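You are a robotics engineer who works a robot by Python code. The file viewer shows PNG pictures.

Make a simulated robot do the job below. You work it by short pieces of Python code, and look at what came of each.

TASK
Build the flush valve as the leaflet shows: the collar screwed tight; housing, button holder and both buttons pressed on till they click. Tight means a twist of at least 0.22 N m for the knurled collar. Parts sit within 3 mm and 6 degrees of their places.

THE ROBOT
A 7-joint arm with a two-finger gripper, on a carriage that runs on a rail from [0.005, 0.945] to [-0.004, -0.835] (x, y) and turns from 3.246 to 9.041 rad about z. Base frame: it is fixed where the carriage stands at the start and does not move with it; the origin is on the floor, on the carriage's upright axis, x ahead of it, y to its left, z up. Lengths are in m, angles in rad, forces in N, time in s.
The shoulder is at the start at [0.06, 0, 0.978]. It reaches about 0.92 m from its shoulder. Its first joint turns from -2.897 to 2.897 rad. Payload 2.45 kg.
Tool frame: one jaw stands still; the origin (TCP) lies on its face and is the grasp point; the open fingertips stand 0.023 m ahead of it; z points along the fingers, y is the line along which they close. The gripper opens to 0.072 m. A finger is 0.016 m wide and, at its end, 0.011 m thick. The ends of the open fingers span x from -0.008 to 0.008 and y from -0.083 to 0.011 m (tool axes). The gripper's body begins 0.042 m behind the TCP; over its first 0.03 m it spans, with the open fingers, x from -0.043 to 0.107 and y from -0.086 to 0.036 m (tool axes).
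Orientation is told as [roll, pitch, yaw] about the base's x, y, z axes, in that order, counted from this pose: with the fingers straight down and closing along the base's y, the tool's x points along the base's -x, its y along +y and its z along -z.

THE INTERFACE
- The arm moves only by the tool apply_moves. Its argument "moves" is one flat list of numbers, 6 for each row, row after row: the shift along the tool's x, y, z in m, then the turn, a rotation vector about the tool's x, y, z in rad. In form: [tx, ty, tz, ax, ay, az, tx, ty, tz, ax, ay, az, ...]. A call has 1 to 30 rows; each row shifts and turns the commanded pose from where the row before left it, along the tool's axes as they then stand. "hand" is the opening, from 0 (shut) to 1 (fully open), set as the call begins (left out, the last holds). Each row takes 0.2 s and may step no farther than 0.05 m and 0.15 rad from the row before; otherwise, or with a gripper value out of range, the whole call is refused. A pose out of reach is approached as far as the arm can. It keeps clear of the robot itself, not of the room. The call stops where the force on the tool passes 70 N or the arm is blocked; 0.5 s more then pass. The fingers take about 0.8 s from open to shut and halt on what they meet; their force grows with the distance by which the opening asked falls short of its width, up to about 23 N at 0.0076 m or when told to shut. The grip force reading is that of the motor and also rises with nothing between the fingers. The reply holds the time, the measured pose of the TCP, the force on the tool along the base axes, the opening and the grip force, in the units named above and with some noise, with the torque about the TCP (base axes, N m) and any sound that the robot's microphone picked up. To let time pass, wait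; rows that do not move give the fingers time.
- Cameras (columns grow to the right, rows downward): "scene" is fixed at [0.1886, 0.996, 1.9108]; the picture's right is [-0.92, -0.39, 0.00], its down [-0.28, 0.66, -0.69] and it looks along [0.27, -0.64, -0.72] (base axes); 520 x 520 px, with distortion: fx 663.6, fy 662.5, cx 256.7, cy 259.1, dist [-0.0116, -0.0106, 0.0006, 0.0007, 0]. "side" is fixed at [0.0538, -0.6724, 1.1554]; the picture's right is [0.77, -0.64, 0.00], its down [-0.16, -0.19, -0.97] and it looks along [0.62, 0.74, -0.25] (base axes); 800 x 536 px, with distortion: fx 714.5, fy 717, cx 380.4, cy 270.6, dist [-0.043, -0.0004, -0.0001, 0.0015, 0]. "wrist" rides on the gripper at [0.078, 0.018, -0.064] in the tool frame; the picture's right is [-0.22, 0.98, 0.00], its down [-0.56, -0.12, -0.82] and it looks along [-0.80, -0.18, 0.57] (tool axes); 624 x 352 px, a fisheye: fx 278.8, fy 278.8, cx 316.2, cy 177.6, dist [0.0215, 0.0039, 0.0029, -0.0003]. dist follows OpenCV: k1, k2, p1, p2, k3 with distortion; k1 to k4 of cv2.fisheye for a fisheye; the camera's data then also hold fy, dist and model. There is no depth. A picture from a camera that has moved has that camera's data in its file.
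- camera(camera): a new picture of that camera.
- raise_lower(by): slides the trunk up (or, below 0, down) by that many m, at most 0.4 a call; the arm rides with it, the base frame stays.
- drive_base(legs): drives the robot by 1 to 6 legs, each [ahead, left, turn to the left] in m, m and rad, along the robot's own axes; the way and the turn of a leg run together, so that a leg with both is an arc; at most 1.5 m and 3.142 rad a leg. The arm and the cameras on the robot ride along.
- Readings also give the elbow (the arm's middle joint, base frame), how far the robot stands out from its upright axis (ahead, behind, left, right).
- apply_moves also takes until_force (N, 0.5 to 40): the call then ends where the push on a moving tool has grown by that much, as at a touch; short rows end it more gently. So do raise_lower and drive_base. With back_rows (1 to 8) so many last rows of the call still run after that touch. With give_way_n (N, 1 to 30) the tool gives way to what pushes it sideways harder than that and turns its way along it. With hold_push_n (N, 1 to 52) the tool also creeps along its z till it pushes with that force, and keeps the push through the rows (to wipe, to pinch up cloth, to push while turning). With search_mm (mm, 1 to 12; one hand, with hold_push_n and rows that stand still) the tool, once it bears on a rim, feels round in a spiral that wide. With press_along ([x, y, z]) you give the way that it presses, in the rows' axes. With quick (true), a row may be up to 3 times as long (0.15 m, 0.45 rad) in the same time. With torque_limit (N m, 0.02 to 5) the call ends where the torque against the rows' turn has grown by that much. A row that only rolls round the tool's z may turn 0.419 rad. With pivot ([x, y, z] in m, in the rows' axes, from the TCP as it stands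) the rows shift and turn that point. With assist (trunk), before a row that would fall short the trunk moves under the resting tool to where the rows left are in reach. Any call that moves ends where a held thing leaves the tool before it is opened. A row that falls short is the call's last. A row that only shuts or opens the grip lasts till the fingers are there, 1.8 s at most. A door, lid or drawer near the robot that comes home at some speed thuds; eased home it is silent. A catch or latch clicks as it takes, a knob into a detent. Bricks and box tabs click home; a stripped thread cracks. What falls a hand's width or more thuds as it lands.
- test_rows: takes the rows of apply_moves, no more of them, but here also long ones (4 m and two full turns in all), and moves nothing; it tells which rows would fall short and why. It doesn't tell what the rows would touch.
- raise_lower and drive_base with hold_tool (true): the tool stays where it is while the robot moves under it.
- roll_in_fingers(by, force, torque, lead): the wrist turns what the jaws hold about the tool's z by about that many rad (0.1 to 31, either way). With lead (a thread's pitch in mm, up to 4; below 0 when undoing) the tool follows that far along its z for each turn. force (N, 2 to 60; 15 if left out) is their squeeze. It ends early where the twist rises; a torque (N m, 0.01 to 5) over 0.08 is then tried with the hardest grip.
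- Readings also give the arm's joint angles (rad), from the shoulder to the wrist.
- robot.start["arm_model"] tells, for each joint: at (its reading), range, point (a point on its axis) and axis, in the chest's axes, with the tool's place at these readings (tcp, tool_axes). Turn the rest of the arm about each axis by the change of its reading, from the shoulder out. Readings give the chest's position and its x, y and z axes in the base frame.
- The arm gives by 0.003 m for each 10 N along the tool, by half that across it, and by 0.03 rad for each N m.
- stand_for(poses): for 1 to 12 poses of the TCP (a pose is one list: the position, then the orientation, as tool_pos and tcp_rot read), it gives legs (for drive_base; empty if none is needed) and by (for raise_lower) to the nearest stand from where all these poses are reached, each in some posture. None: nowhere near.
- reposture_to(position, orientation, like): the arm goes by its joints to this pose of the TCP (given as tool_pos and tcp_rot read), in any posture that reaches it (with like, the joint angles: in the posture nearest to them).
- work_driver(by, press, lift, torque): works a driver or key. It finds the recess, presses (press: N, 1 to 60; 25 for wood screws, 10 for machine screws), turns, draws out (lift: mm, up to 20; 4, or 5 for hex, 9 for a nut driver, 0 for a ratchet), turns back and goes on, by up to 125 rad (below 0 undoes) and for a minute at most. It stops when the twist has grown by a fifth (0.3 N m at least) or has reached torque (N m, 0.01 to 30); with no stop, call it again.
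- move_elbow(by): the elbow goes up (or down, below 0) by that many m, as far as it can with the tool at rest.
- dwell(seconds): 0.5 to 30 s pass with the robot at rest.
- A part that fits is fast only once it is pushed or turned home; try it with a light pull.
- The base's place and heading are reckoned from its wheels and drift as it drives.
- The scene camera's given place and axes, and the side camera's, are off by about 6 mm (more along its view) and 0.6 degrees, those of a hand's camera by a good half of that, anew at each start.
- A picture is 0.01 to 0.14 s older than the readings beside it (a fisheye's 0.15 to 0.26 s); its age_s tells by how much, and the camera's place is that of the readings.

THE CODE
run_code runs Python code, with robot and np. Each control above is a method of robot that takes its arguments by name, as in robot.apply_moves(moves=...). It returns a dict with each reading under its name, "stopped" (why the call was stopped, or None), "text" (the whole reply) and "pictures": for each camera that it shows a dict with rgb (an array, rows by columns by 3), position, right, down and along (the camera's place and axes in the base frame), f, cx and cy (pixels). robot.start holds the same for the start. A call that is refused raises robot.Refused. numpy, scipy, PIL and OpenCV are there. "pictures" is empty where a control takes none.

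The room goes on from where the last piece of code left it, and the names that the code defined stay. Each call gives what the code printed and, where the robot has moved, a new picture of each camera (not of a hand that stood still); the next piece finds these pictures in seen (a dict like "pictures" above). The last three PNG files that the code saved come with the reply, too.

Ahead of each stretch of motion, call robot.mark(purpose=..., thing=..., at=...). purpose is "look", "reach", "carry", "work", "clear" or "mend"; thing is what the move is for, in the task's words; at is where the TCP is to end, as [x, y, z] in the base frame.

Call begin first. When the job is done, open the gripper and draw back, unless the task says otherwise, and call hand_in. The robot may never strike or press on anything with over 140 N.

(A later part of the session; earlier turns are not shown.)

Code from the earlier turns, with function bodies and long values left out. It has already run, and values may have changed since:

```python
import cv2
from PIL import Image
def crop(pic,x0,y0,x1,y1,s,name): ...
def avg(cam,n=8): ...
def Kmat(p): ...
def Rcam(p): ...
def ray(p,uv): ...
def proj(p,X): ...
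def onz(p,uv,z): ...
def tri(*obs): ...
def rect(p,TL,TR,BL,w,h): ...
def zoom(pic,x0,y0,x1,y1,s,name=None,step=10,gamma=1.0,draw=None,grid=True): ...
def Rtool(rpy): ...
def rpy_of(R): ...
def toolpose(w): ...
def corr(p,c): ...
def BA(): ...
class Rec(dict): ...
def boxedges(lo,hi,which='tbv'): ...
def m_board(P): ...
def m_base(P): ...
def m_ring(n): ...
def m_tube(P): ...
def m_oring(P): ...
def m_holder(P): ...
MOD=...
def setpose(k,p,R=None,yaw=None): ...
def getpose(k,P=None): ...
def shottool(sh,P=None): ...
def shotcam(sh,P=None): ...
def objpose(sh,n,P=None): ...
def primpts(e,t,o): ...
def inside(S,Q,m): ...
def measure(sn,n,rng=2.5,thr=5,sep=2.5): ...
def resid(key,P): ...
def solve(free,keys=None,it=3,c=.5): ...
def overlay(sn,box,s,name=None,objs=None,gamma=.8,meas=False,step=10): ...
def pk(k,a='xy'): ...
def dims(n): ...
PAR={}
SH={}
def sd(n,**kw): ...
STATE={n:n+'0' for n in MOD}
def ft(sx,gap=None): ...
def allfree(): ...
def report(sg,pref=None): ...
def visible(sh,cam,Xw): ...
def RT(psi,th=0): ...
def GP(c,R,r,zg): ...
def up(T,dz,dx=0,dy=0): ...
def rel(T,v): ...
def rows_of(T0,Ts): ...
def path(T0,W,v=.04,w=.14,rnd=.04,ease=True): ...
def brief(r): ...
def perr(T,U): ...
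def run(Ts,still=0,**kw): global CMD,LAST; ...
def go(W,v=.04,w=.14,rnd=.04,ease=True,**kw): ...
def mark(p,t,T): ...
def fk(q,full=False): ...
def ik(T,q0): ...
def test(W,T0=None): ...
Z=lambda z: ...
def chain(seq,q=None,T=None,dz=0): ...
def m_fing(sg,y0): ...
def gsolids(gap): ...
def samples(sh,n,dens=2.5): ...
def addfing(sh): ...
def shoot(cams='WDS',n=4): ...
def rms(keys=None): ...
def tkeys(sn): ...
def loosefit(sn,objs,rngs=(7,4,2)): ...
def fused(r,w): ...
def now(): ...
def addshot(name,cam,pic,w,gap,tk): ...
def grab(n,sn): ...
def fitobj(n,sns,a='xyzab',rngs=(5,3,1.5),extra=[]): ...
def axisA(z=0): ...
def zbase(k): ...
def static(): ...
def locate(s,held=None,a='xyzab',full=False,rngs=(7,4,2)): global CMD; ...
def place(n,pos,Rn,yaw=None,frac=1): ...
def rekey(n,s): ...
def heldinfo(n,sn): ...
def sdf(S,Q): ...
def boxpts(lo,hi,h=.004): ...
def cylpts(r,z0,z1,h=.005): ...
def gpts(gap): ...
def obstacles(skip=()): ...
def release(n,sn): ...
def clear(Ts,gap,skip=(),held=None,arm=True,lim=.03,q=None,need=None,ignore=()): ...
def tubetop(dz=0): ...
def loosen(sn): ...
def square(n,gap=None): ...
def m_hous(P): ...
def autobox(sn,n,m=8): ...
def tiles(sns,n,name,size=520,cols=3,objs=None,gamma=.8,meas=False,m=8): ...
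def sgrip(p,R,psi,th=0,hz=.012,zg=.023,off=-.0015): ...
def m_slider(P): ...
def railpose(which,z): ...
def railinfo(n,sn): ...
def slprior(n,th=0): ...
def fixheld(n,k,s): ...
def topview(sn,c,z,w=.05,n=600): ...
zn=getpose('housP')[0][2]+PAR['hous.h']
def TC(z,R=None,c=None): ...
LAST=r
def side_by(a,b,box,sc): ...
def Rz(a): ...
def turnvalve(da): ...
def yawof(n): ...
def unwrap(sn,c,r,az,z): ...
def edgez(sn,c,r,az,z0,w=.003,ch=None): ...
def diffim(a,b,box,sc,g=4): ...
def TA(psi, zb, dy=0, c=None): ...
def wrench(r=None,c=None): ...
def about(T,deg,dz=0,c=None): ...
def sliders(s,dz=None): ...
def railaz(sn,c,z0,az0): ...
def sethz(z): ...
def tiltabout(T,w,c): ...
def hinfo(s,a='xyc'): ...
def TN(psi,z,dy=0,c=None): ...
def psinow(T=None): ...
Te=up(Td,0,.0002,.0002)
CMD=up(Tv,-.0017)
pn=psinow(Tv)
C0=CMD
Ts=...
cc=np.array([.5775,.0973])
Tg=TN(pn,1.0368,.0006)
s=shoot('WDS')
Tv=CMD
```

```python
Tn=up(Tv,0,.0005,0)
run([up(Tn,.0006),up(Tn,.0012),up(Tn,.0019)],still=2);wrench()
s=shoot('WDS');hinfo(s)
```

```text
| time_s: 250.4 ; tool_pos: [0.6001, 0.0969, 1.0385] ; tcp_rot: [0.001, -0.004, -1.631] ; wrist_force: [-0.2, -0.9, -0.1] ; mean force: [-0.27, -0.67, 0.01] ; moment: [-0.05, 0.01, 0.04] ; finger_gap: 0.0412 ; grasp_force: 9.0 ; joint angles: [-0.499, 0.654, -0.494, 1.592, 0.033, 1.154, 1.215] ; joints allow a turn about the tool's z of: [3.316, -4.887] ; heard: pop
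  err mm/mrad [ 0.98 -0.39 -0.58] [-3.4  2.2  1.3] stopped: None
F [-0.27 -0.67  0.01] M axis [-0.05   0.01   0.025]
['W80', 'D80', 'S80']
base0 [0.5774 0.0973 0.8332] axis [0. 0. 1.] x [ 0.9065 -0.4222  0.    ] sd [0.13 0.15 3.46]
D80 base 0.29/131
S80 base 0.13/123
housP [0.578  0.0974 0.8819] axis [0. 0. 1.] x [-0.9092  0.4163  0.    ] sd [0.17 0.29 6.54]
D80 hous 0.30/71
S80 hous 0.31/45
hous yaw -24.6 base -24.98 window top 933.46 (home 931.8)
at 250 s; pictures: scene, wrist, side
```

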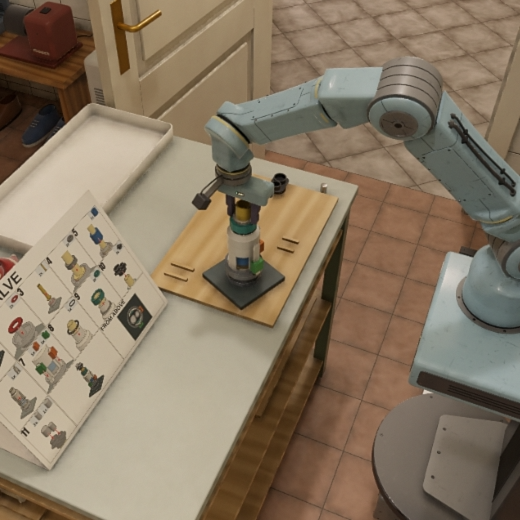

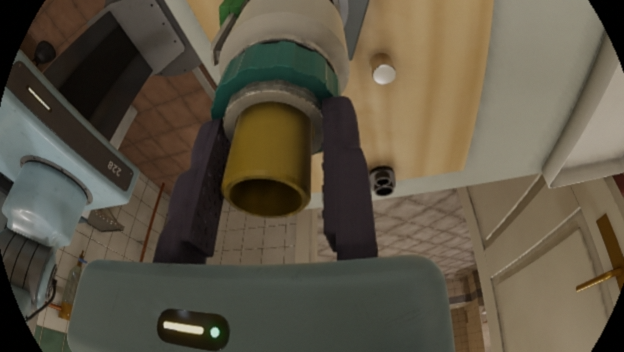

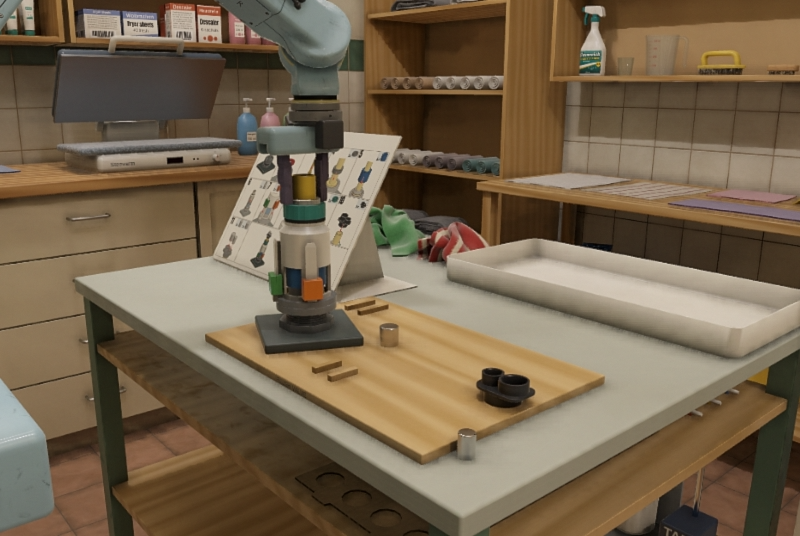

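```python
Tn=up(Tn,0,-.0008,0)
mark('mend','housing',up(Tn,.013))
run([up(Tn,.0019),up(Tn,.0019),up(Tn,.005),up(Tn,.009),up(Tn,.013)],still=2,hand=0);wrench()
colrel=.9949-.8819
sethz(.8819+.013);PAR['housP:x']=PAR['housP:y']=0
s=shoot('WDS');hinfo(s,'xyzc')
fitobj('hous',s[1:],'xyzabc',(3,2,1.5));sliders(s[1:]);fitobj('collar',s[1:],'xyz',(3,2,1.5))
Image.fromarray(overlay(s[1],(250,140,360,330),6,objs=['base','hous','tube','collar'],step=20)).save('a.png')
```

```text
| time_s: 252.2 ; tool_pos: [0.5977, 0.0984, 1.0475] ; tcp_rot: [0.001, -0.004, -1.631] ; wrist_force: [0.1, -0.2, 0.0] ; mean force: [0.35, -0.29, -1.26] ; moment: [-0.03, -0.04, 0.02] ; finger_gap: 0.0406 ; grasp_force: 21.9 ; joint angles: [-0.504, 0.641, -0.499, 1.581, 0.017, 1.18, 1.215] ; joints allow a turn about the tool's z of: [3.316, -4.887]
  err mm/mrad [ 0.43  1.08 -1.9 ] [-3.3  1.8  1.5] stopped: None
F [ 0.35 -0.29 -1.26] M axis [-0.031 -0.015  0.014]
['W81', 'D81', 'S81']
base0 [0.5774 0.0972 0.8332] axis [0. 0. 1.] x [ 0.9062 -0.4228  0.    ] sd [0.12 0.16 3.47]
D81 base 0.27/135
S81 base 0.14/119
housP [0.578  0.0984 0.8938] axis [0. 0. 1.] x [-0.9075  0.4201  0.    ] sd [0.16 0.24 0.16 6.02]
D81 hous 0.12/88
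S81 hous 0.25/53
hous yaw -24.84 base -25.01 window top 943.56 (home 931.8)
housP [0.5779 0.0983 0.8937] axis [0.0018 0.0031 1.    ] x [-0.9083  0.4183  0.0003] sd [0.29 0.37 0.17 4.8  3.35 6.24]
D81 hous 0.13/88
S81 hous 0.22/53
greenP [0.5401 0.115  0.9055] axis [0. 0. 1.] x [ 0.9083 -0.4183  0.    ] sd [0.25 0.39 0.27]
D81 green 0.22/15
S81 green 0.19/16
orangeP [0.5614 0.0598 0.906 ] axis [0. 0. 1.] x [0.4183 0.9083 0.    ] sd [0.31 0.45 0.25]
D81 orange 0.08/12
S81 orange 0.12/10
slider yaws [-23.94 -23.21]
collarP44 [0.5782 0.0986 1.0064] axis [0. 0. 1.] x [1. 0. 0.] sd [0.25 0.36 0.3 ]
D81 collar 0.08/15
S81 collar 0.76/19
at 252 s; pictures: scene, wrist, side, a.png
```

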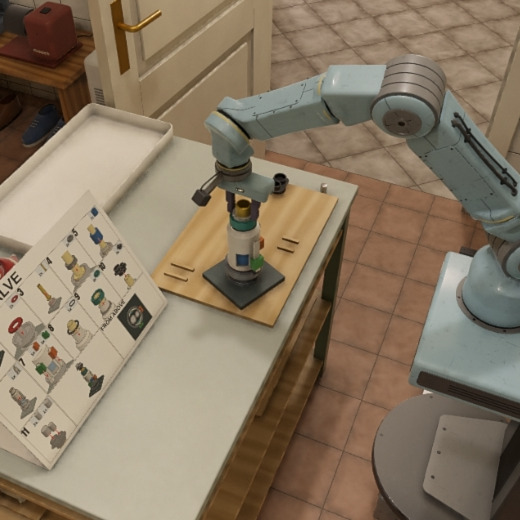

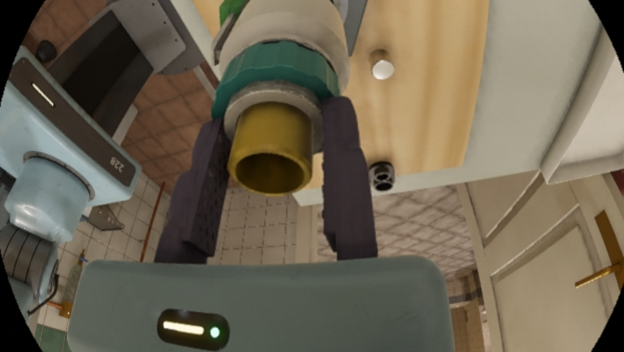

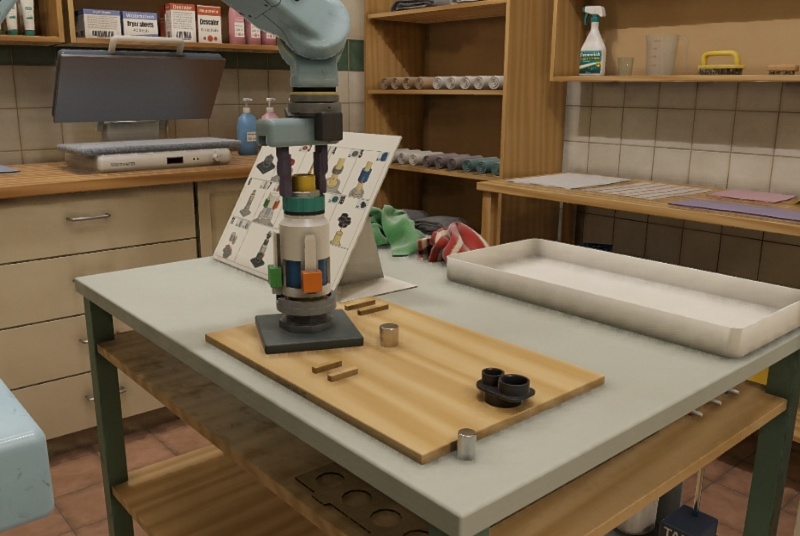

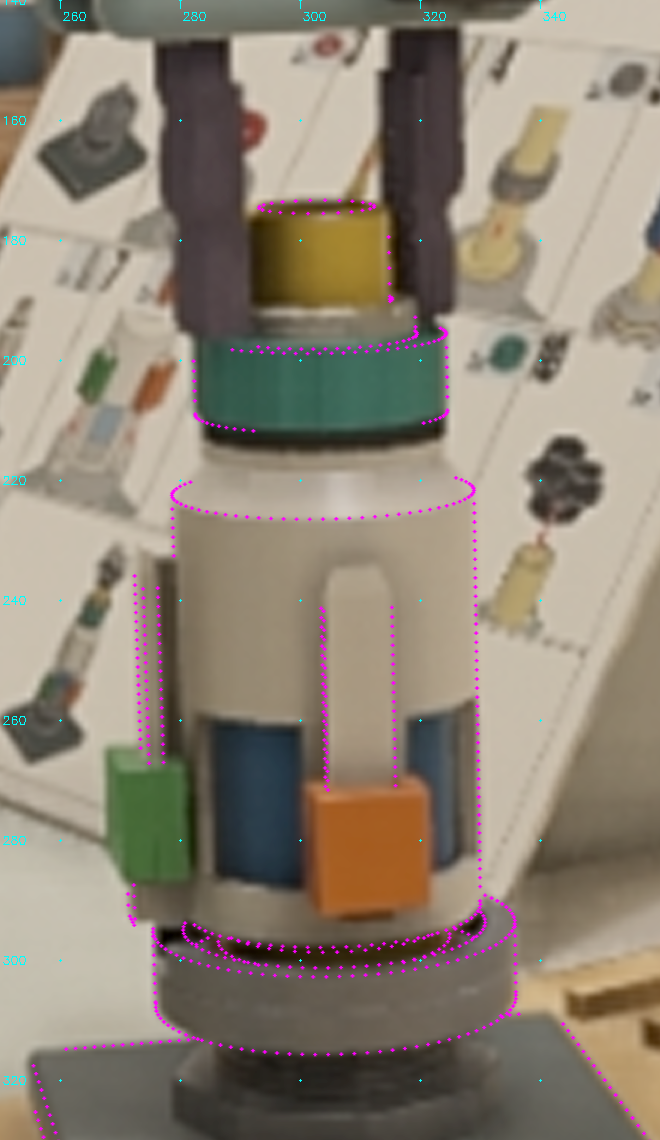

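```python
Tm=up(Tn,0,-.0002,-.0005)
mark('mend','housing',Tm)
run([up(Tm,d) for d in (.011,.009,.007,.005,.0035)],still=2,until_force=5);wrench()
sethz(.8819+.0035);PAR['housP:x']=PAR['housP:y']=PAR['housP:a']=PAR['housP:b']=0
s=shoot('WDS');hinfo(s,'xyzc')
fitobj('hous',s[1:],'xyzabc',(3,2,1.5));fitobj('collar',s[1:],'xyz',(3,2,1.5))
```

```text
| time_s: 253.8 ; tool_pos: [0.598, 0.0974, 1.0406] ; tcp_rot: [0.003, -0.004, -1.631] ; wrist_force: [0.0, 0.4, 0.0] ; mean force: [0.85, -0.2, -1.09] ; moment: [-0.03, -0.07, 0.0] ; finger_gap: 0.0406 ; grasp_force: 21.8 ; joint angles: [-0.503, 0.649, -0.496, 1.597, 0.033, 1.152, 1.216] ; joints allow a turn about the tool's z of: [3.316, -4.887]
  err mm/mrad [ 0.17  0.86 -0.29] [-3.3  0.4  1.5] stopped: None
F [ 0.85 -0.2  -1.09] M axis [-0.03  -0.048 -0.004]
['W82', 'D82', 'S82']
base0 [0.5774 0.0973 0.8332] axis [0. 0. 1.] x [ 0.9064 -0.4224  0.    ] sd [0.13 0.15 3.46]
D82 base 0.30/133
S82 base 0.12/121
housP [0.5772 0.0979 0.8848] axis [0. 0. 1.] x [-0.9085  0.4179  0.    ] sd [0.16 0.26 0.16 6.32]
D82 hous 0.09/69
S82 hous 0.22/46
hous yaw -24.7 base -24.98 window top 934.63 (home 931.8)
housP [0.577  0.0973 0.8846] axis [0.003  0.0052 1.    ] x [-0.9076  0.4199  0.0006] sd [0.28 0.46 0.19 4.47 3.26 6.53]
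D82 hous 0.10/66
S82 hous 0.17/46
collarP44 [0.5774 0.098  0.9979] axis [0. 0. 1.] x [1. 0. 0.] sd [0.24 0.33 0.18]
D82 collar 0.11/33
S82 collar 0.65/19
at 254 s; pictures: scene, wrist, side
```

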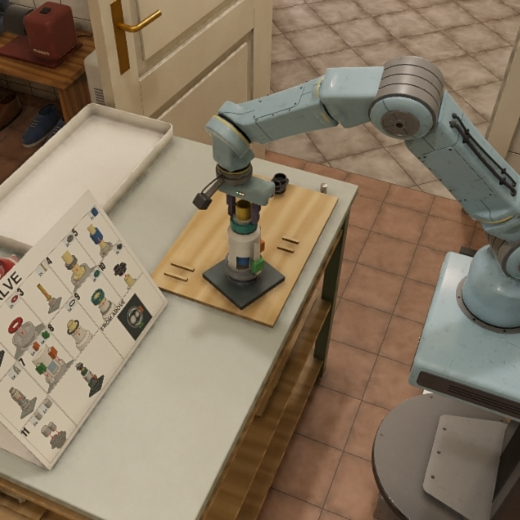

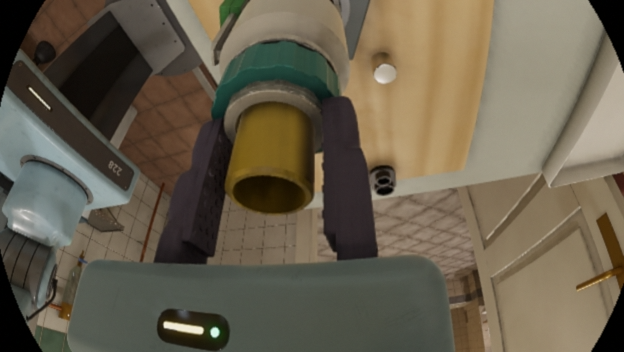

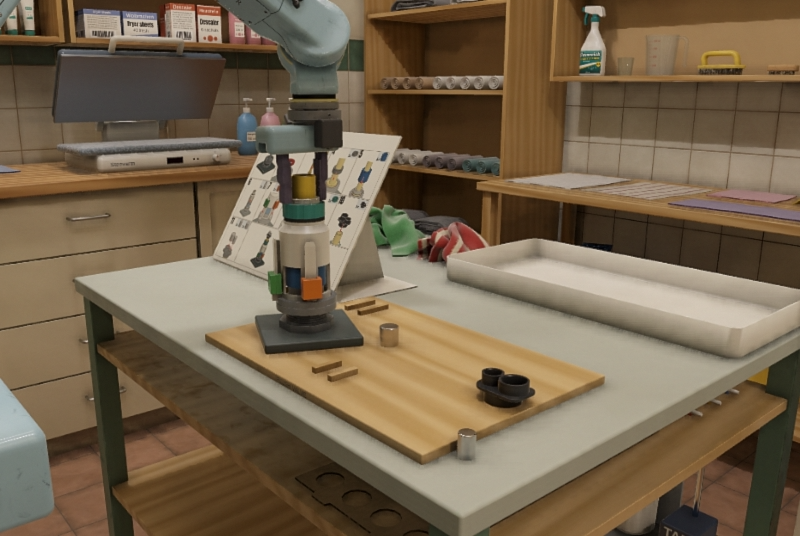

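```python
Tm=up(Tm,0,.0002,-.0004)
run([up(Tm,d) for d in np.arange(.002,-.0061,-.0015)],until_force=7);wrench()
sethz(.8819);PAR['housP:x']=PAR['housP:y']=PAR['housP:a']=PAR['housP:b']=0
s=shoot('WDS');hinfo(s,'xyc')
```

```text
| time_s: 255.5 ; tool_pos: [0.599, 0.0969, 1.0373] ; tcp_rot: [0.001, -0.002, -1.633] ; wrist_force: [0.6, -0.2, 0.8] ; moment: [0.03, -0.01, -0.03] ; finger_gap: 0.0406 ; grasp_force: 22.0 ; joint angles: [-0.499, 0.654, -0.494, 1.597, 0.038, 1.147, 1.215] ; joints allow a turn about the tool's z of: [3.316, -4.887] ; heard: snap ; stopped in row 6: the force on the tool changed by as much as was asked; the commanded pose now lies on the row's line, as far along as the tool got
  err mm/mrad [0.65 0.25 5.73] [-2.   2.1  0.1] stopped: stopped in row 6: the force on the tool changed by as much as was asked; the commanded pose now lies on the row's line, as far along as the tool got
F [ 0.6 -0.2  0.8] M axis [ 0.03  -0.027 -0.034]
['W83', 'D83', 'S83']
base0 [0.5774 0.0973 0.8332] axis [0. 0. 1.] x [ 0.9061 -0.4231  0.    ] sd [0.13 0.16 3.48]
D83 base 0.28/134
S83 base 0.11/120
housP [0.5777 0.0974 0.8819] axis [0. 0. 1.] x [-0.9069  0.4213  0.    ] sd [0.15 0.26 6.26]
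D83 hous 0.20/71
S83 hous 0.11/45
hous yaw -24.92 base -25.03 window top 931.65 (home 931.8)
at 256 s; pictures: scene, wrist, side
```

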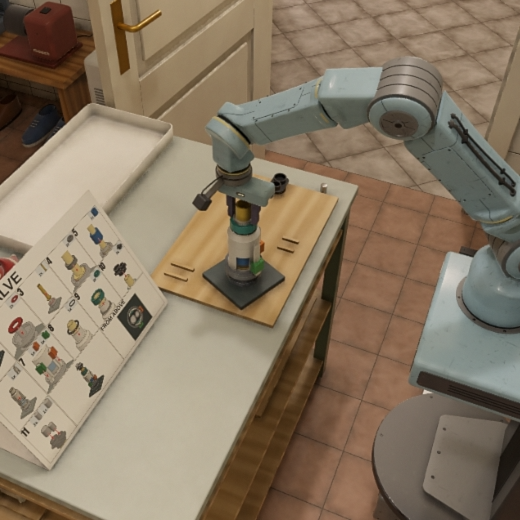

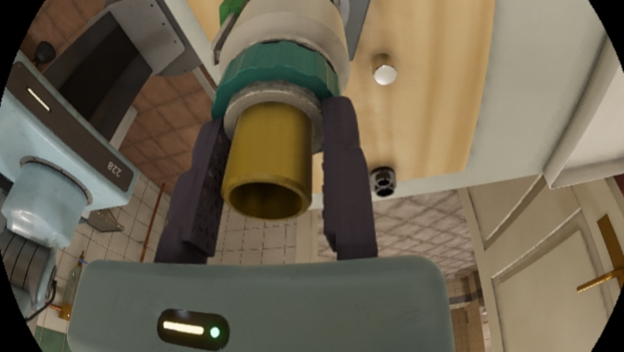

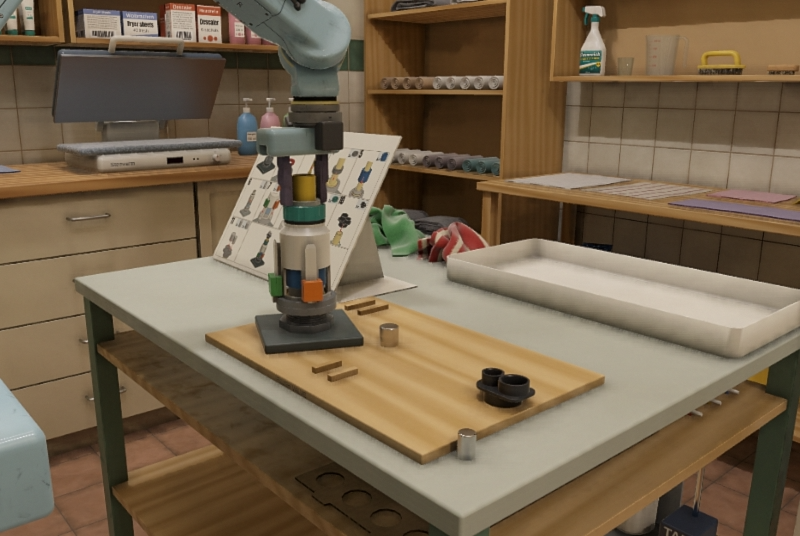

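```python
Tq=CMD
mark('work','housing',up(Tq,.0014))
run([up(Tq,.0007),up(Tq,.0014)],still=3);wrench()
s=shoot('WDS');hinfo(s,'xyc')
```

```text
| time_s: 256.6 ; tool_pos: [0.5989, 0.0968, 1.0373] ; tcp_rot: [0.001, -0.002, -1.633] ; wrist_force: [1.8, 2.2, -1.1] ; mean force: [2.04, 2.75, -0.05] ; moment: [0.02, 0.01, -0.05] ; finger_gap: 0.0406 ; grasp_force: 22.1 ; joint angles: [-0.497, 0.654, -0.492, 1.599, 0.038, 1.147, 1.215] ; joints allow a turn about the tool's z of: [3.316, -4.887]
  err mm/mrad [-0.23 -0.17 -1.58] [ 0.3  0.6 -0.3] stopped: None
F [ 2.04  2.75 -0.05] M axis [0.02  0.011 0.01 ]
['W84', 'D84', 'S84']
base0 [0.5774 0.0972 0.8332] axis [0. 0. 1.] x [ 0.9061 -0.423   0.    ] sd [0.13 0.16 3.49]
D84 base 0.30/133
S84 base 0.10/118
housP [0.5776 0.0972 0.8819] axis [0. 0. 1.] x [-0.9067  0.4217  0.    ] sd [0.16 0.26 6.66]
D84 hous 0.20/72
S84 hous 0.14/45
hous yaw -24.94 base -25.03 window top 931.7 (home 931.8)
at 257 s; pictures: scene, wrist, side
```

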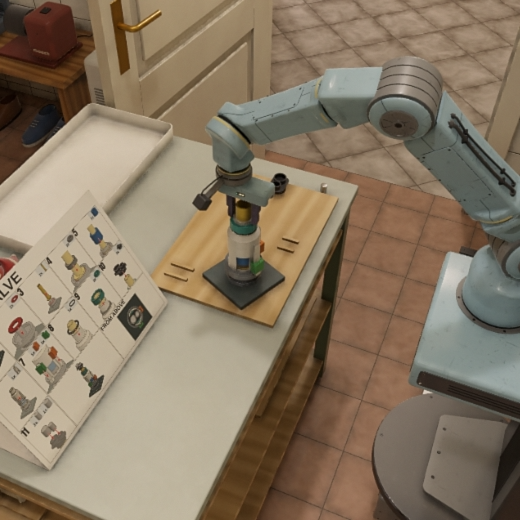

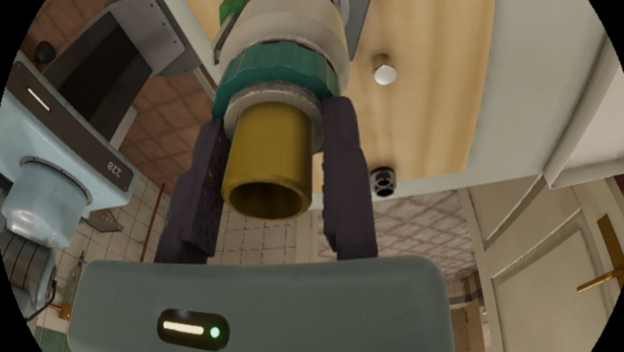

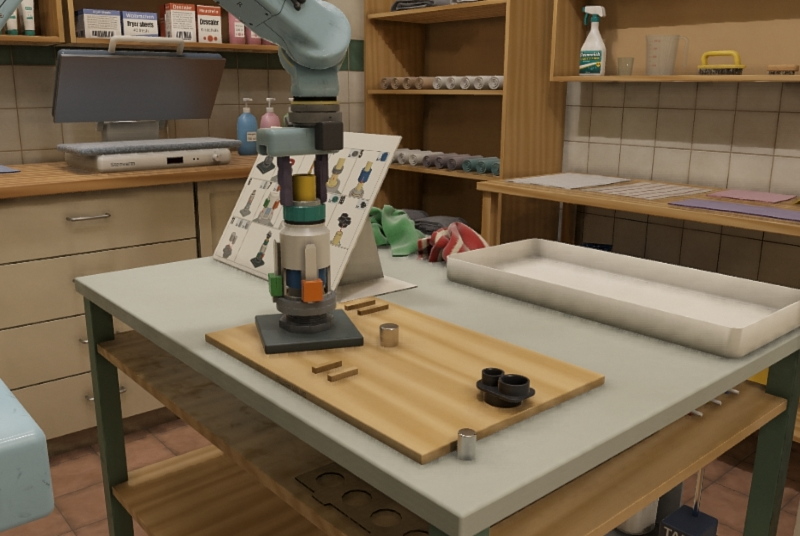

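```python
Tq=up(Tq,0,.0003,.0004)
run([up(Tq,.0022)],still=3);wrench()
s=shoot('WDS');hinfo(s,'xyc')
```

```text
| time_s: 257.5 ; tool_pos: [0.599, 0.0969, 1.0373] ; tcp_rot: [0.001, -0.002, -1.633] ; wrist_force: [0.3, -0.3, -2.2] ; mean force: [-0.39, 0.41, -2.58] ; moment: [0.04, -0.02, -0.04] ; finger_gap: 0.0406 ; grasp_force: 21.9 ; joint angles: [-0.499, 0.654, -0.494, 1.599, 0.038, 1.147, 1.216] ; joints allow a turn about the tool's z of: [3.316, -4.887]
  err mm/mrad [-0.46 -0.46 -2.34] [-0.   0.5 -0.4] stopped: None
F [-0.39  0.41 -2.58] M axis [ 0.041  0.035 -0.031]
['W85', 'D85', 'S85']
base0 [0.5774 0.0973 0.8332] axis [0. 0. 1.] x [ 0.9062 -0.4229  0.    ] sd [0.13 0.15 3.47]
D85 base 0.29/134
S85 base 0.12/120
housP [0.5776 0.0973 0.8819] axis [0. 0. 1.] x [-0.9073  0.4205  0.    ] sd [0.16 0.27 6.64]
D85 hous 0.20/73
S85 hous 0.18/44
hous yaw -24.86 base -25.02 window top 931.69 (home 931.8)
at 258 s; pictures: scene, wrist, side
```

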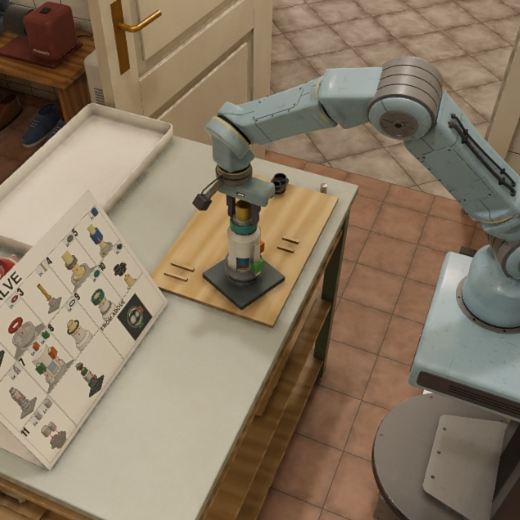

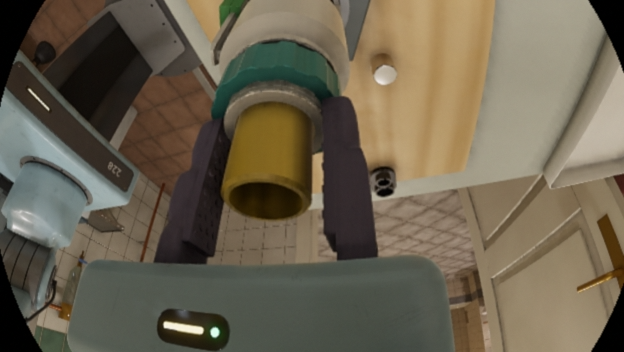

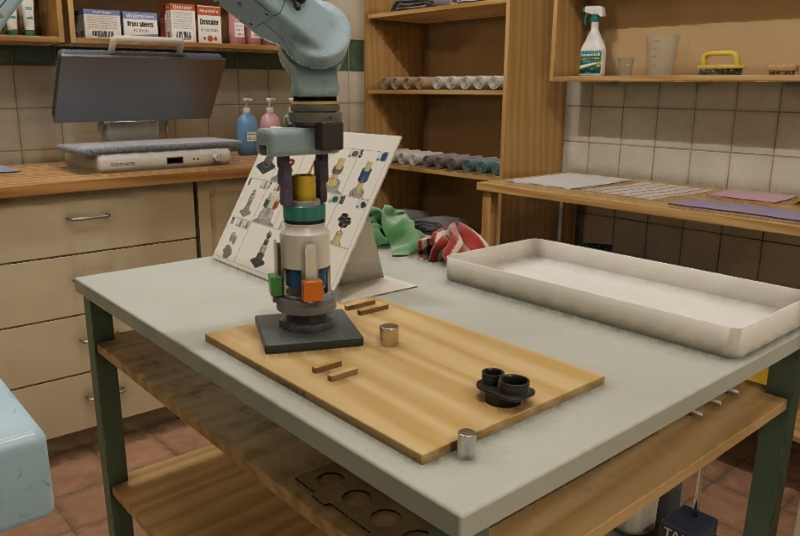

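```python
im=SH['W46']['pic']['rgb']
# corners of the dark plate in the leaflet's top view (from the flipped close-up)
P=np.array([(346,520),(448,534),(451,665),(356,640)])/2.6;P=np.c_[624-P[:,0],352-P[:,1]]-.5
H=cv2.getPerspectiveTransform(np.float32([(0,0),(600,0),(600,600),(0,600)]),np.float32(P))
Image.fromarray(cv2.warpPerspective(im,H,(600,600),flags=cv2.INTER_CUBIC|cv2.WARP_INVERSE_MAP)).save('a.png')
print(MOD['holder'](PAR)[1]);ph,Rh=getpose('holder0');print(ph,yawof('holder'))
Cs=CMD;locate(s);Tv=CMD;CMD=up(Tv,.0017)
rh=.0205
Tg=GP(ph,RT(yawof('holder')),rh,.028)
pre=up(rel(Tg,(0,.006,0)),.035)
Ts0=[rel(up(Tv,.0005),(0,.0015,0)),rel(up(Tv,.002),(0,.005,0))]
W=[rel(up(Tv,.062),(0,.008,0)),(np.array([.62,-.03,1.08]),RT(88)),up(pre,.05),pre]
Ts=Ts0+path(Ts0[-1],W,.035,.14,.02)
clear(Ts[1:],.058)
chain([('pre',pre),('place',GP(tubetop(-.014),RT(245),rh,.028))],dz=.09)
```

```text
[('cyl', 0, 0, 0, 0.018, np.float64(0.02057404761566763), 0), ('box', (-0.029, -0.019, 0.015), (0.029, 0.019, 0.018)), ('cyl', np.float64(0.015838758295077627), 0, 0.016, np.float64(0.02866720537830721), np.float64(0.012498084733717418), np.float64(0.01025048541596293)), ('cyl', np.float64(-0.01344784530451969), 0, 0.016, np.float64(0.02866720537830721), np.float64(0.016452235236652294), np.float64(0.014204635918897805))]
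[ 0.6197 -0.2168  0.8315] 90.04785812759556
loose [-0.34  0.62 -0.06  1.82 -4.53 -0.64]

t85: 0=-0.0003(0.1) 1=0.0006(0.1) 2=-0.0001(0.1) 3=0.0012(0.6) 4=-0.0032(0.6) 5=-0.0000(0.9) 
D85 base 0.29/134, hous 0.20/73, ffix 0.40/21
S85 base 0.12/120, hous 0.18/44
W85 board 0.20/101, base 0.46/30, tube 0.48/89, hous 0.30/138, oring 0.39/28, green 0.57/18, holder 0.09/8, collar 1.21/67, bigb 0.63/38
vision-cmd [-0.74  0.15 -2.46] [ 1.2 -2.7 -0.4]
q [ 0.15  1.01 -0.38  1.32  0.14  1.04  0.66] ikerr 0.000 minq6 1.04 n 17 ffix-collar 4.1@0; ffix-hous 4.3@0; fmov-collar 6.1@0; ffix-tube 10.6@0; fmov-hous 11.7@0; fmov-tube 15.0@2; ffix-holder 15.5@16; fmov-holder 19.2@16; ffix-oring 21.0@0; fmov-oring 21.6@0; body-tube 29.3@0
pre [ 0.16  1.01 -0.36  1.32  0.12  1.03  0.67] 0.0 minq6 1.00
place [ 0.02  0.51  0.32  1.71 -0.49  1.12 -1.06] 0.0 minq6 0.93
at 258 s; pictures: a.png
```

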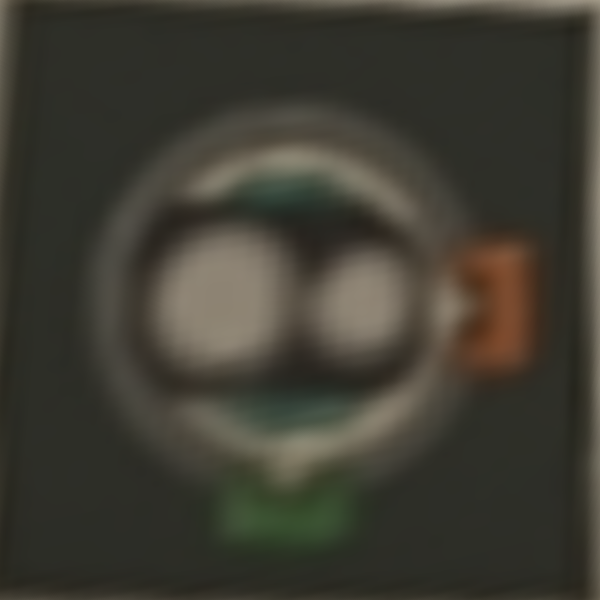

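```python
mark('clear','housing',W[0])
run([rel(up(Tv,.0003),(0,.0003,0))],still=1,hand=.038/.072);wrench()
assert 'heard' not in LAST['text']
Ts0=[rel(up(Tv,0),(0,.0015,0)),rel(up(Tv,.002),(0,.005,0))]
Ts=Ts0+path(Ts0[-1],W,.035,.14,.02)
mark('reach','button holder',Tg)
run(Ts,still=2,hand=.058/.072)
s=shoot('WDS');locate(s)
fitobj('holder',s,'xyc');print(yawof('holder'))
hinfo(s)
tiles(s,'holder','a.png',objs=['holder'],m=20)
```

```text
| time_s: 258.0 ; tool_pos: [0.5991, 0.0968, 1.0373] ; tcp_rot: [0.001, -0.002, -1.633] ; wrist_force: [0.6, -0.3, 3.0] ; moment: [-0.05, -0.01, 0.01] ; finger_gap: 0.0411 ; grasp_force: 7.7 ; joint angles: [-0.499, 0.654, -0.492, 1.597, 0.038, 1.147, 1.215] ; joints allow a turn about the tool's z of: [3.316, -4.887]
  err mm/mrad [ 0.18 -0.36 -0.04] [-0.9  2.8  0.8] stopped: None
F [ 0.6 -0.3  3. ] M axis [-0.052 -0.075  0.004]
| time_s: 262.2 ; tool_pos: [0.6475, -0.2174, 0.8954] ; tcp_rot: [-0.005, 0.003, -1.566] ; wrist_force: [0.3, 0.0, -0.2] ; mean force: [-0.1, 0.13, -0.02] ; moment: [-0.03, 0.01, 0.01] ; finger_gap: 0.058 ; grasp_force: 0.1 ; joint angles: [0.148, 1.012, -0.382, 1.318, 0.136, 1.047, 0.654] ; joints allow a turn about the tool's z of: [3.665, -4.363]
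  err mm/mrad [ 0.79 -0.51  0.55] [2.9 4.6 4.1] stopped: None
['W86', 'D86', 'S86']
loose [-0.91  0.91 -0.4  -1.78 -1.96  1.38]

t86: 0=-0.0008(0.1) 1=0.0006(0.1) 2=-0.0005(0.1) 3=0.0014(1.5) 4=-0.0013(0.8) 5=-0.0008(1.3) 
W86 board 0.17/75, holder 0.22/240, smallb 0.05/1
D86 ffix 0.25/40
vision-cmd [-0.06  0.06  0.02] [4.3 3.3 3.3]
holder0 [ 0.6198 -0.2168  0.8315] axis [0. 0. 1.] x [0.0011 1.     0.    ] sd [0.05 0.06 3.85]
W86 holder 0.16/241
D86 holder 0.39/28
S86 holder 0.06/10
89.93926533787814
base0 [0.5774 0.0971 0.8332] axis [0. 0. 1.] x [ 0.9057 -0.424   0.    ] sd [0.12 0.15 3.42]
D86 base 0.28/135
S86 base 0.10/119
housP [0.5776 0.0973 0.8819] axis [0. 0. 1.] x [-0.9065  0.4221  0.    ] sd [0.16 0.25 6.5 ]
D86 hous 0.21/73
S86 hous 0.13/46
hous yaw -24.97 base -25.09 window top 931.69 (home 931.8)
at 262 s; pictures: scene, wrist, side, a.png
```

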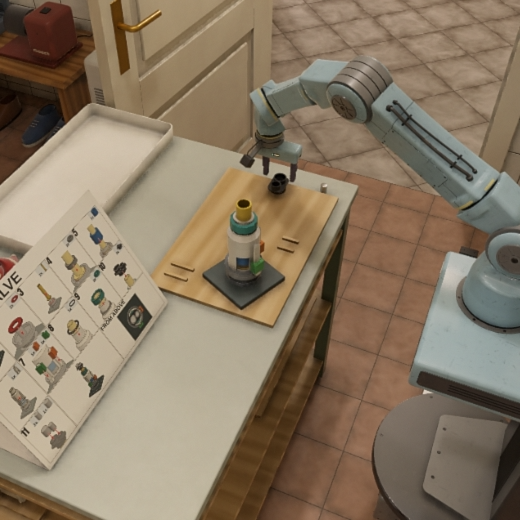

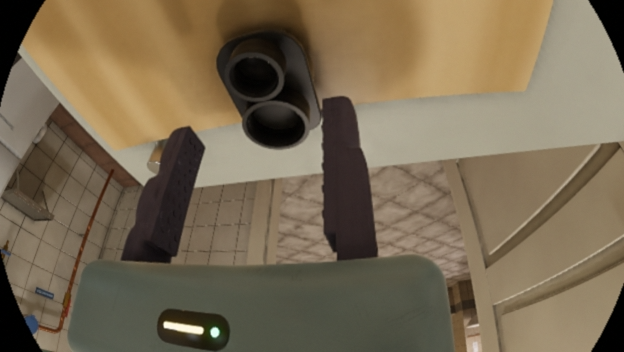

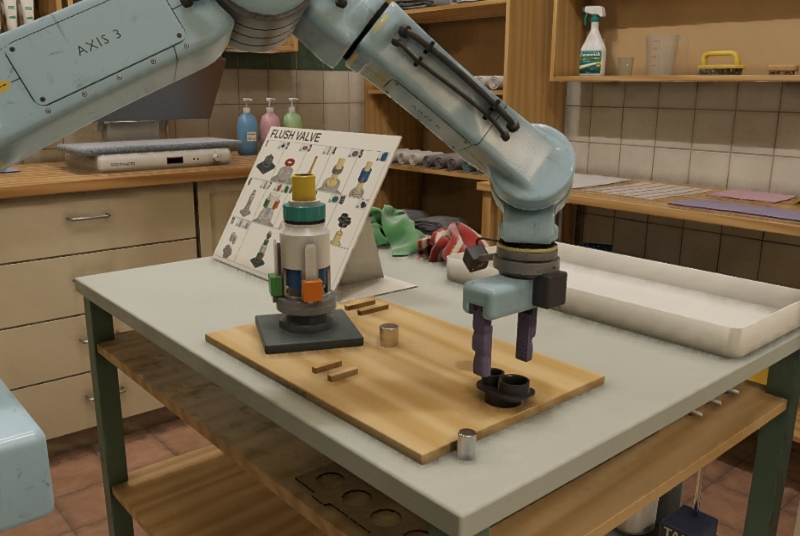

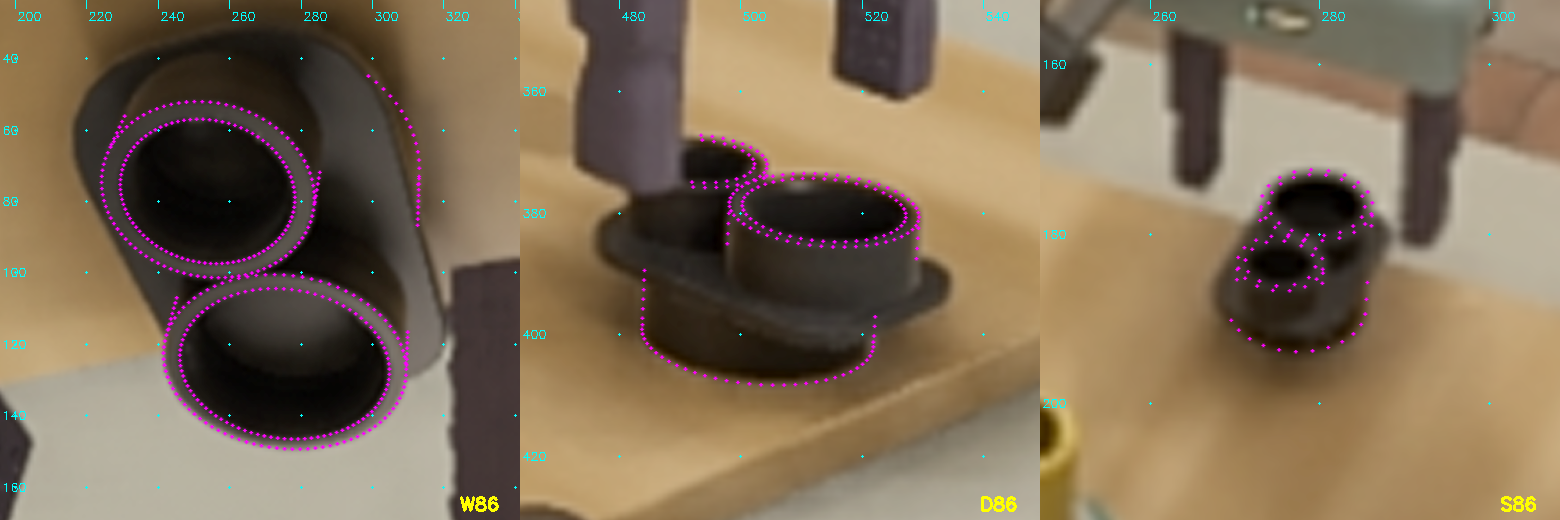

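```python
ph=getpose('holder0')[0]
tv=topview(s[0],ph,ph[2]+.018,.04,700);Image.fromarray((255*(tv/255.)**.6).astype(np.uint8)).save('b.png')
Tg=GP(ph,RT(90),rh,.0275)
mark('reach','button holder',Tg)
go([rel(Tg,(0,.004,-.004)),rel(Tg,(0,.001,0))],.018,.14,.004)
run([CMD,rel(Tg,(0,-.0003,0))],still=3,hand=0)
s=shoot('WDS');grab('holder',s[0]);rekey('holder',s);locate(s,held='holder',a='xyzabc')
tiles(s,'holder','a.png',objs=['holder'],m=20,gamma=.6)
```

```text
| time_s: 263.2 ; tool_pos: [0.6407, -0.2164, 0.8577] ; tcp_rot: [-0.002, -0.008, -1.567] ; wrist_force: [-0.3, 0.6, -0.2] ; moment: [0.01, -0.01, 0.01] ; finger_gap: 0.058 ; grasp_force: 0.0 ; joint angles: [0.152, 1.058, -0.367, 1.347, 0.183, 0.949, 0.667] ; joints allow a turn about the tool's z of: [3.491, -4.363]
  err mm/mrad [-0.48  0.47 -1.25] [-7.4  1.8  4.3] stopped: None
| time_s: 264.8 ; tool_pos: [0.6398, -0.2166, 0.8571] ; tcp_rot: [-0.004, -0.009, -1.574] ; wrist_force: [-1.1, 1.2, -0.4] ; mean force: [0.33, -0.08, 0.24] ; moment: [0.02, 0.0, 0.01] ; finger_gap: 0.0412 ; grasp_force: 22.6 ; joint angles: [0.152, 1.056, -0.368, 1.351, 0.187, 0.948, 0.672] ; joints allow a turn about the tool's z of: [3.491, -4.363]
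  err mm/mrad [-0.15  0.3  -1.65] [-7.8  3.  -3.2] stopped: None
['W87', 'D87', 'S87']
loose [ -0.53   0.77  -0.09 -13.75  -7.7    6.53]
holderH87 [ 0.0003 -0.0202  0.0255] axis [-0.0153 -0.0048 -0.9999] x [ 0.9999 -0.0012 -0.0153] sd [0.15 0.15 0.09 4.88 3.05 3.17]
W87 holder 0.17/241
D87 holder 0.15/12
S87 holder 0.30/7

t87: 0=0.0006(0.2) 1=0.0000(0.2) 2=-0.0003(0.1) 3=-0.0031(1.6) 4=-0.0031(0.9) 5=-0.0016(0.9) 
W87 board 0.37/66, smallb 0.46/21, holder 0.16/241
D87 ffix 0.15/17, holder 0.13/12
S87 holder 0.27/7
vision-cmd [ 0.47  0.33 -1.92] [-11.   -0.2  -4.8]
held vs axis [  42.88 -313.55  831.57] [-0.005 -0.004  1.   ] yaw 89.80272967856087
at 265 s; pictures: scene, wrist, side, b.png, a.png
```

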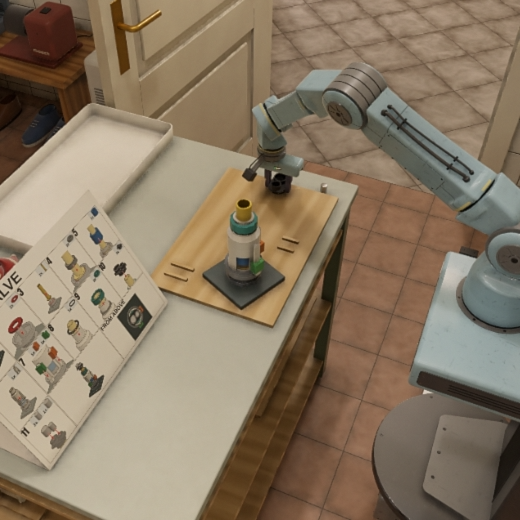

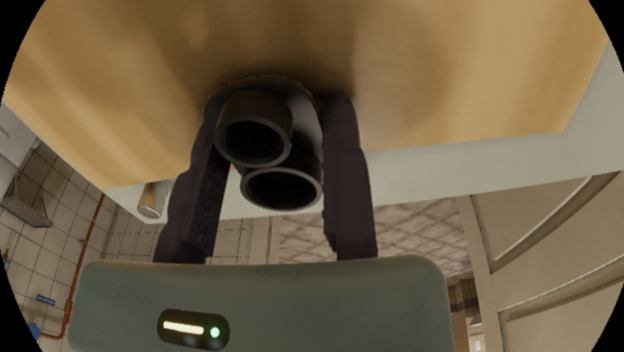

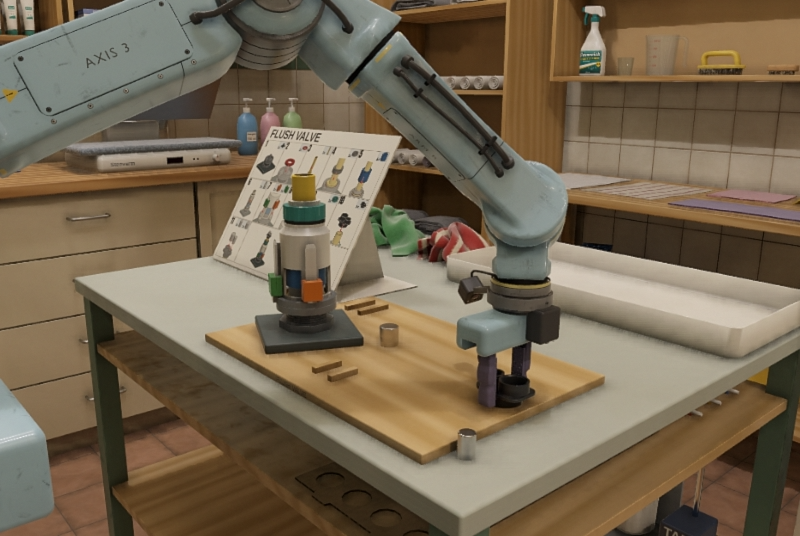

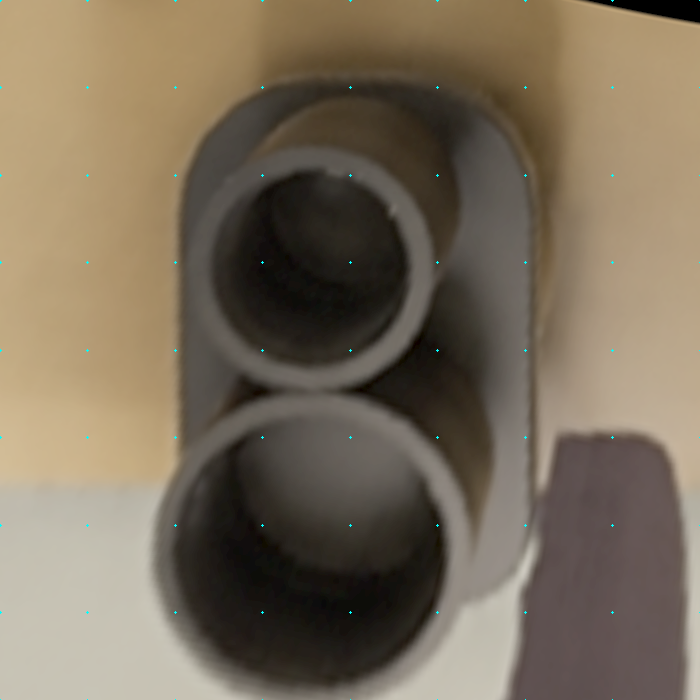

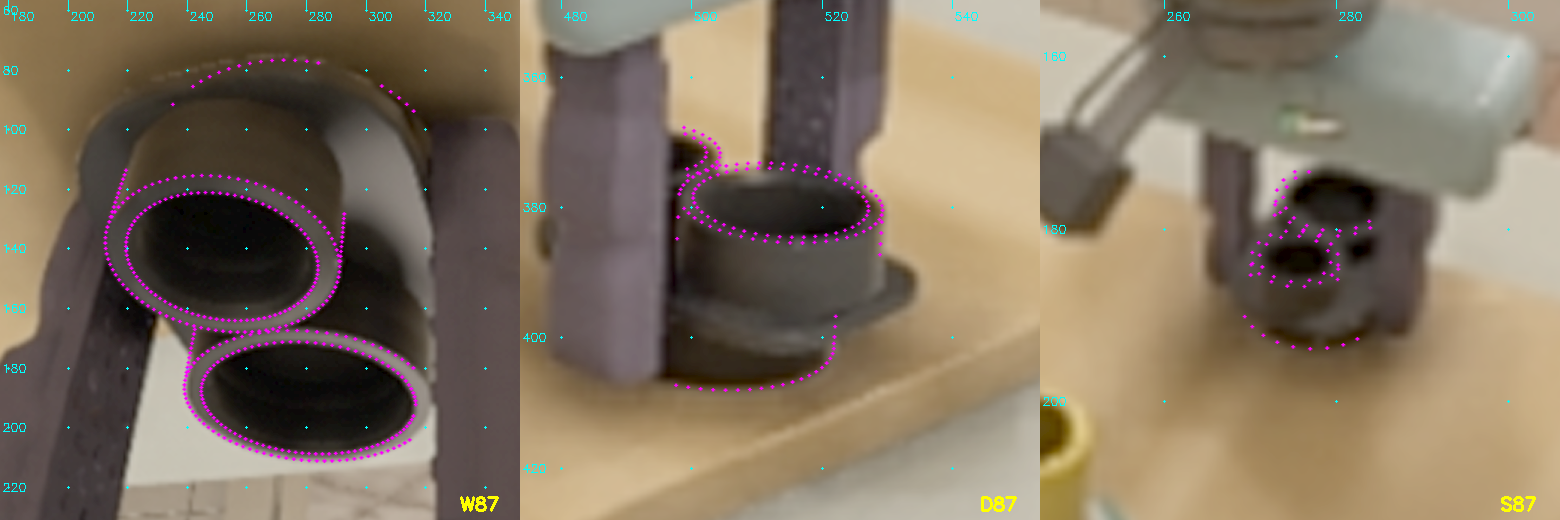

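```python
PAR['tubeP11:x']=PAR['tubeP11:y']=0
fitobj('tube',['D86','S86','W85'],'xyz',(3,2,1.5))
tt=tubetop(0);print(tt)
Th=place('holder',tt+Z(.006),RT(245),yaw=np.radians(245))
pH,RH=getpose(STATE['holder']);Rw=Th[1]@RH;print('check',np.degrees(np.arctan2(Rw[1,0],Rw[0,0]))%360,Rw[:,2],Th[0]+Th[1]@pH)
assert abs(np.degrees(np.arctan2(Rw[1,0],Rw[0,0]))%360-245)<1
W=[up(CMD,.03),(np.array([.61,-.15,1.0]),RT(150)),(Th[0]+[.015,-.075,.028],RT(222)),up(Th,.022),Th]
Ts=path(CMD,W,.035,.145,.02)
clear(Ts,.041,held='holder',skip=('holder',),need=.003)
mark('carry','button holder',up(Th,-.018))
run(Ts,still=2)
s=shoot('WDS');rekey('holder',s);locate(s,held='holder',a='xyzabc')
tiles(s,'holder','a.png',objs=['holder','tube','hous','collar'],m=25,gamma=.6)
```

```text
tubeP11 [0.5772 0.0971 0.8871] axis [-0.0002  0.0007  1.    ] x [ 0.7682  0.6402 -0.0003] sd [0.1  0.16 0.11]
D86 tube 0.23/26
S86 tube 0.17/22
W85 tube 0.18/89
[0.5774 0.0971 1.0519]
check 245.0 [0. 0. 1.] [0.5774 0.0971 1.0579]
q [ 0.    0.48  0.29  1.69 -0.46  1.15 -1.1 ] ikerr 0.000 minq6 0.97 n 23 held-tube 7.7@22; ffix-tube 9.5@22; fmov-tube 10.2@22; held-board 13.4@0; fmov-board 15.9@0; ffix-board 15.9@0; held-table 24.5@0; fmov-table 27.1@0; ffix-table 27.1@0
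| time_s: 270.0 ; tool_pos: [0.5565, 0.1032, 1.0854] ; tcp_rot: [-0.005, -0.022, 1.137] ; wrist_force: [0.1, -0.9, -0.1] ; mean force: [-0.29, 0.08, -0.32] ; moment: [-0.02, -0.03, -0.03] ; finger_gap: 0.0412 ; grasp_force: 22.5 ; joint angles: [0.017, 0.473, 0.302, 1.702, -0.457, 1.141, -1.115] ; joints allow a turn about the tool's z of: [6.283, -2.269]
  err mm/mrad [-2.43 -2.34  1.93] [ 6.8 -2.9  4.4] stopped: None
['W88', 'D88', 'S88']
loose [-0.23  0.36 -0.47 -1.8   0.8   0.14]
holderH88 [-0.0001 -0.0205  0.0258] axis [-0.0126 -0.0011 -0.9999] x [ 0.9999 -0.0028 -0.0126] sd [0.15 0.13 0.11 4.89 3.06 3.27]
W88 holder 0.17/234
D88 holder 0.29/18
S88 holder 1.23/3

t88: 0=-0.0002(0.1) 1=0.0001(0.1) 2=-0.0000(0.2) 3=-0.0012(0.8) 4=0.0017(0.8) 5=0.0005(1.6) 
W88 board 0.13/74, base 0.24/12, tube 1.03/12, hous 0.28/63, oring 0.24/15, green 1.40/2, collar 0.94/106, holder 0.17/234
D88 ffix 0.15/18, holder 0.22/18
S88 holder 1.23/3
vision-cmd [-2.64 -2.25  1.88] [ 5.6 -1.1  4.9]
held vs axis [  -2.11   -1.73 1059.44] [-0.0055 -0.007   1.    ] yaw -114.62034472393101
at 270 s; pictures: scene, wrist, side, a.png
```

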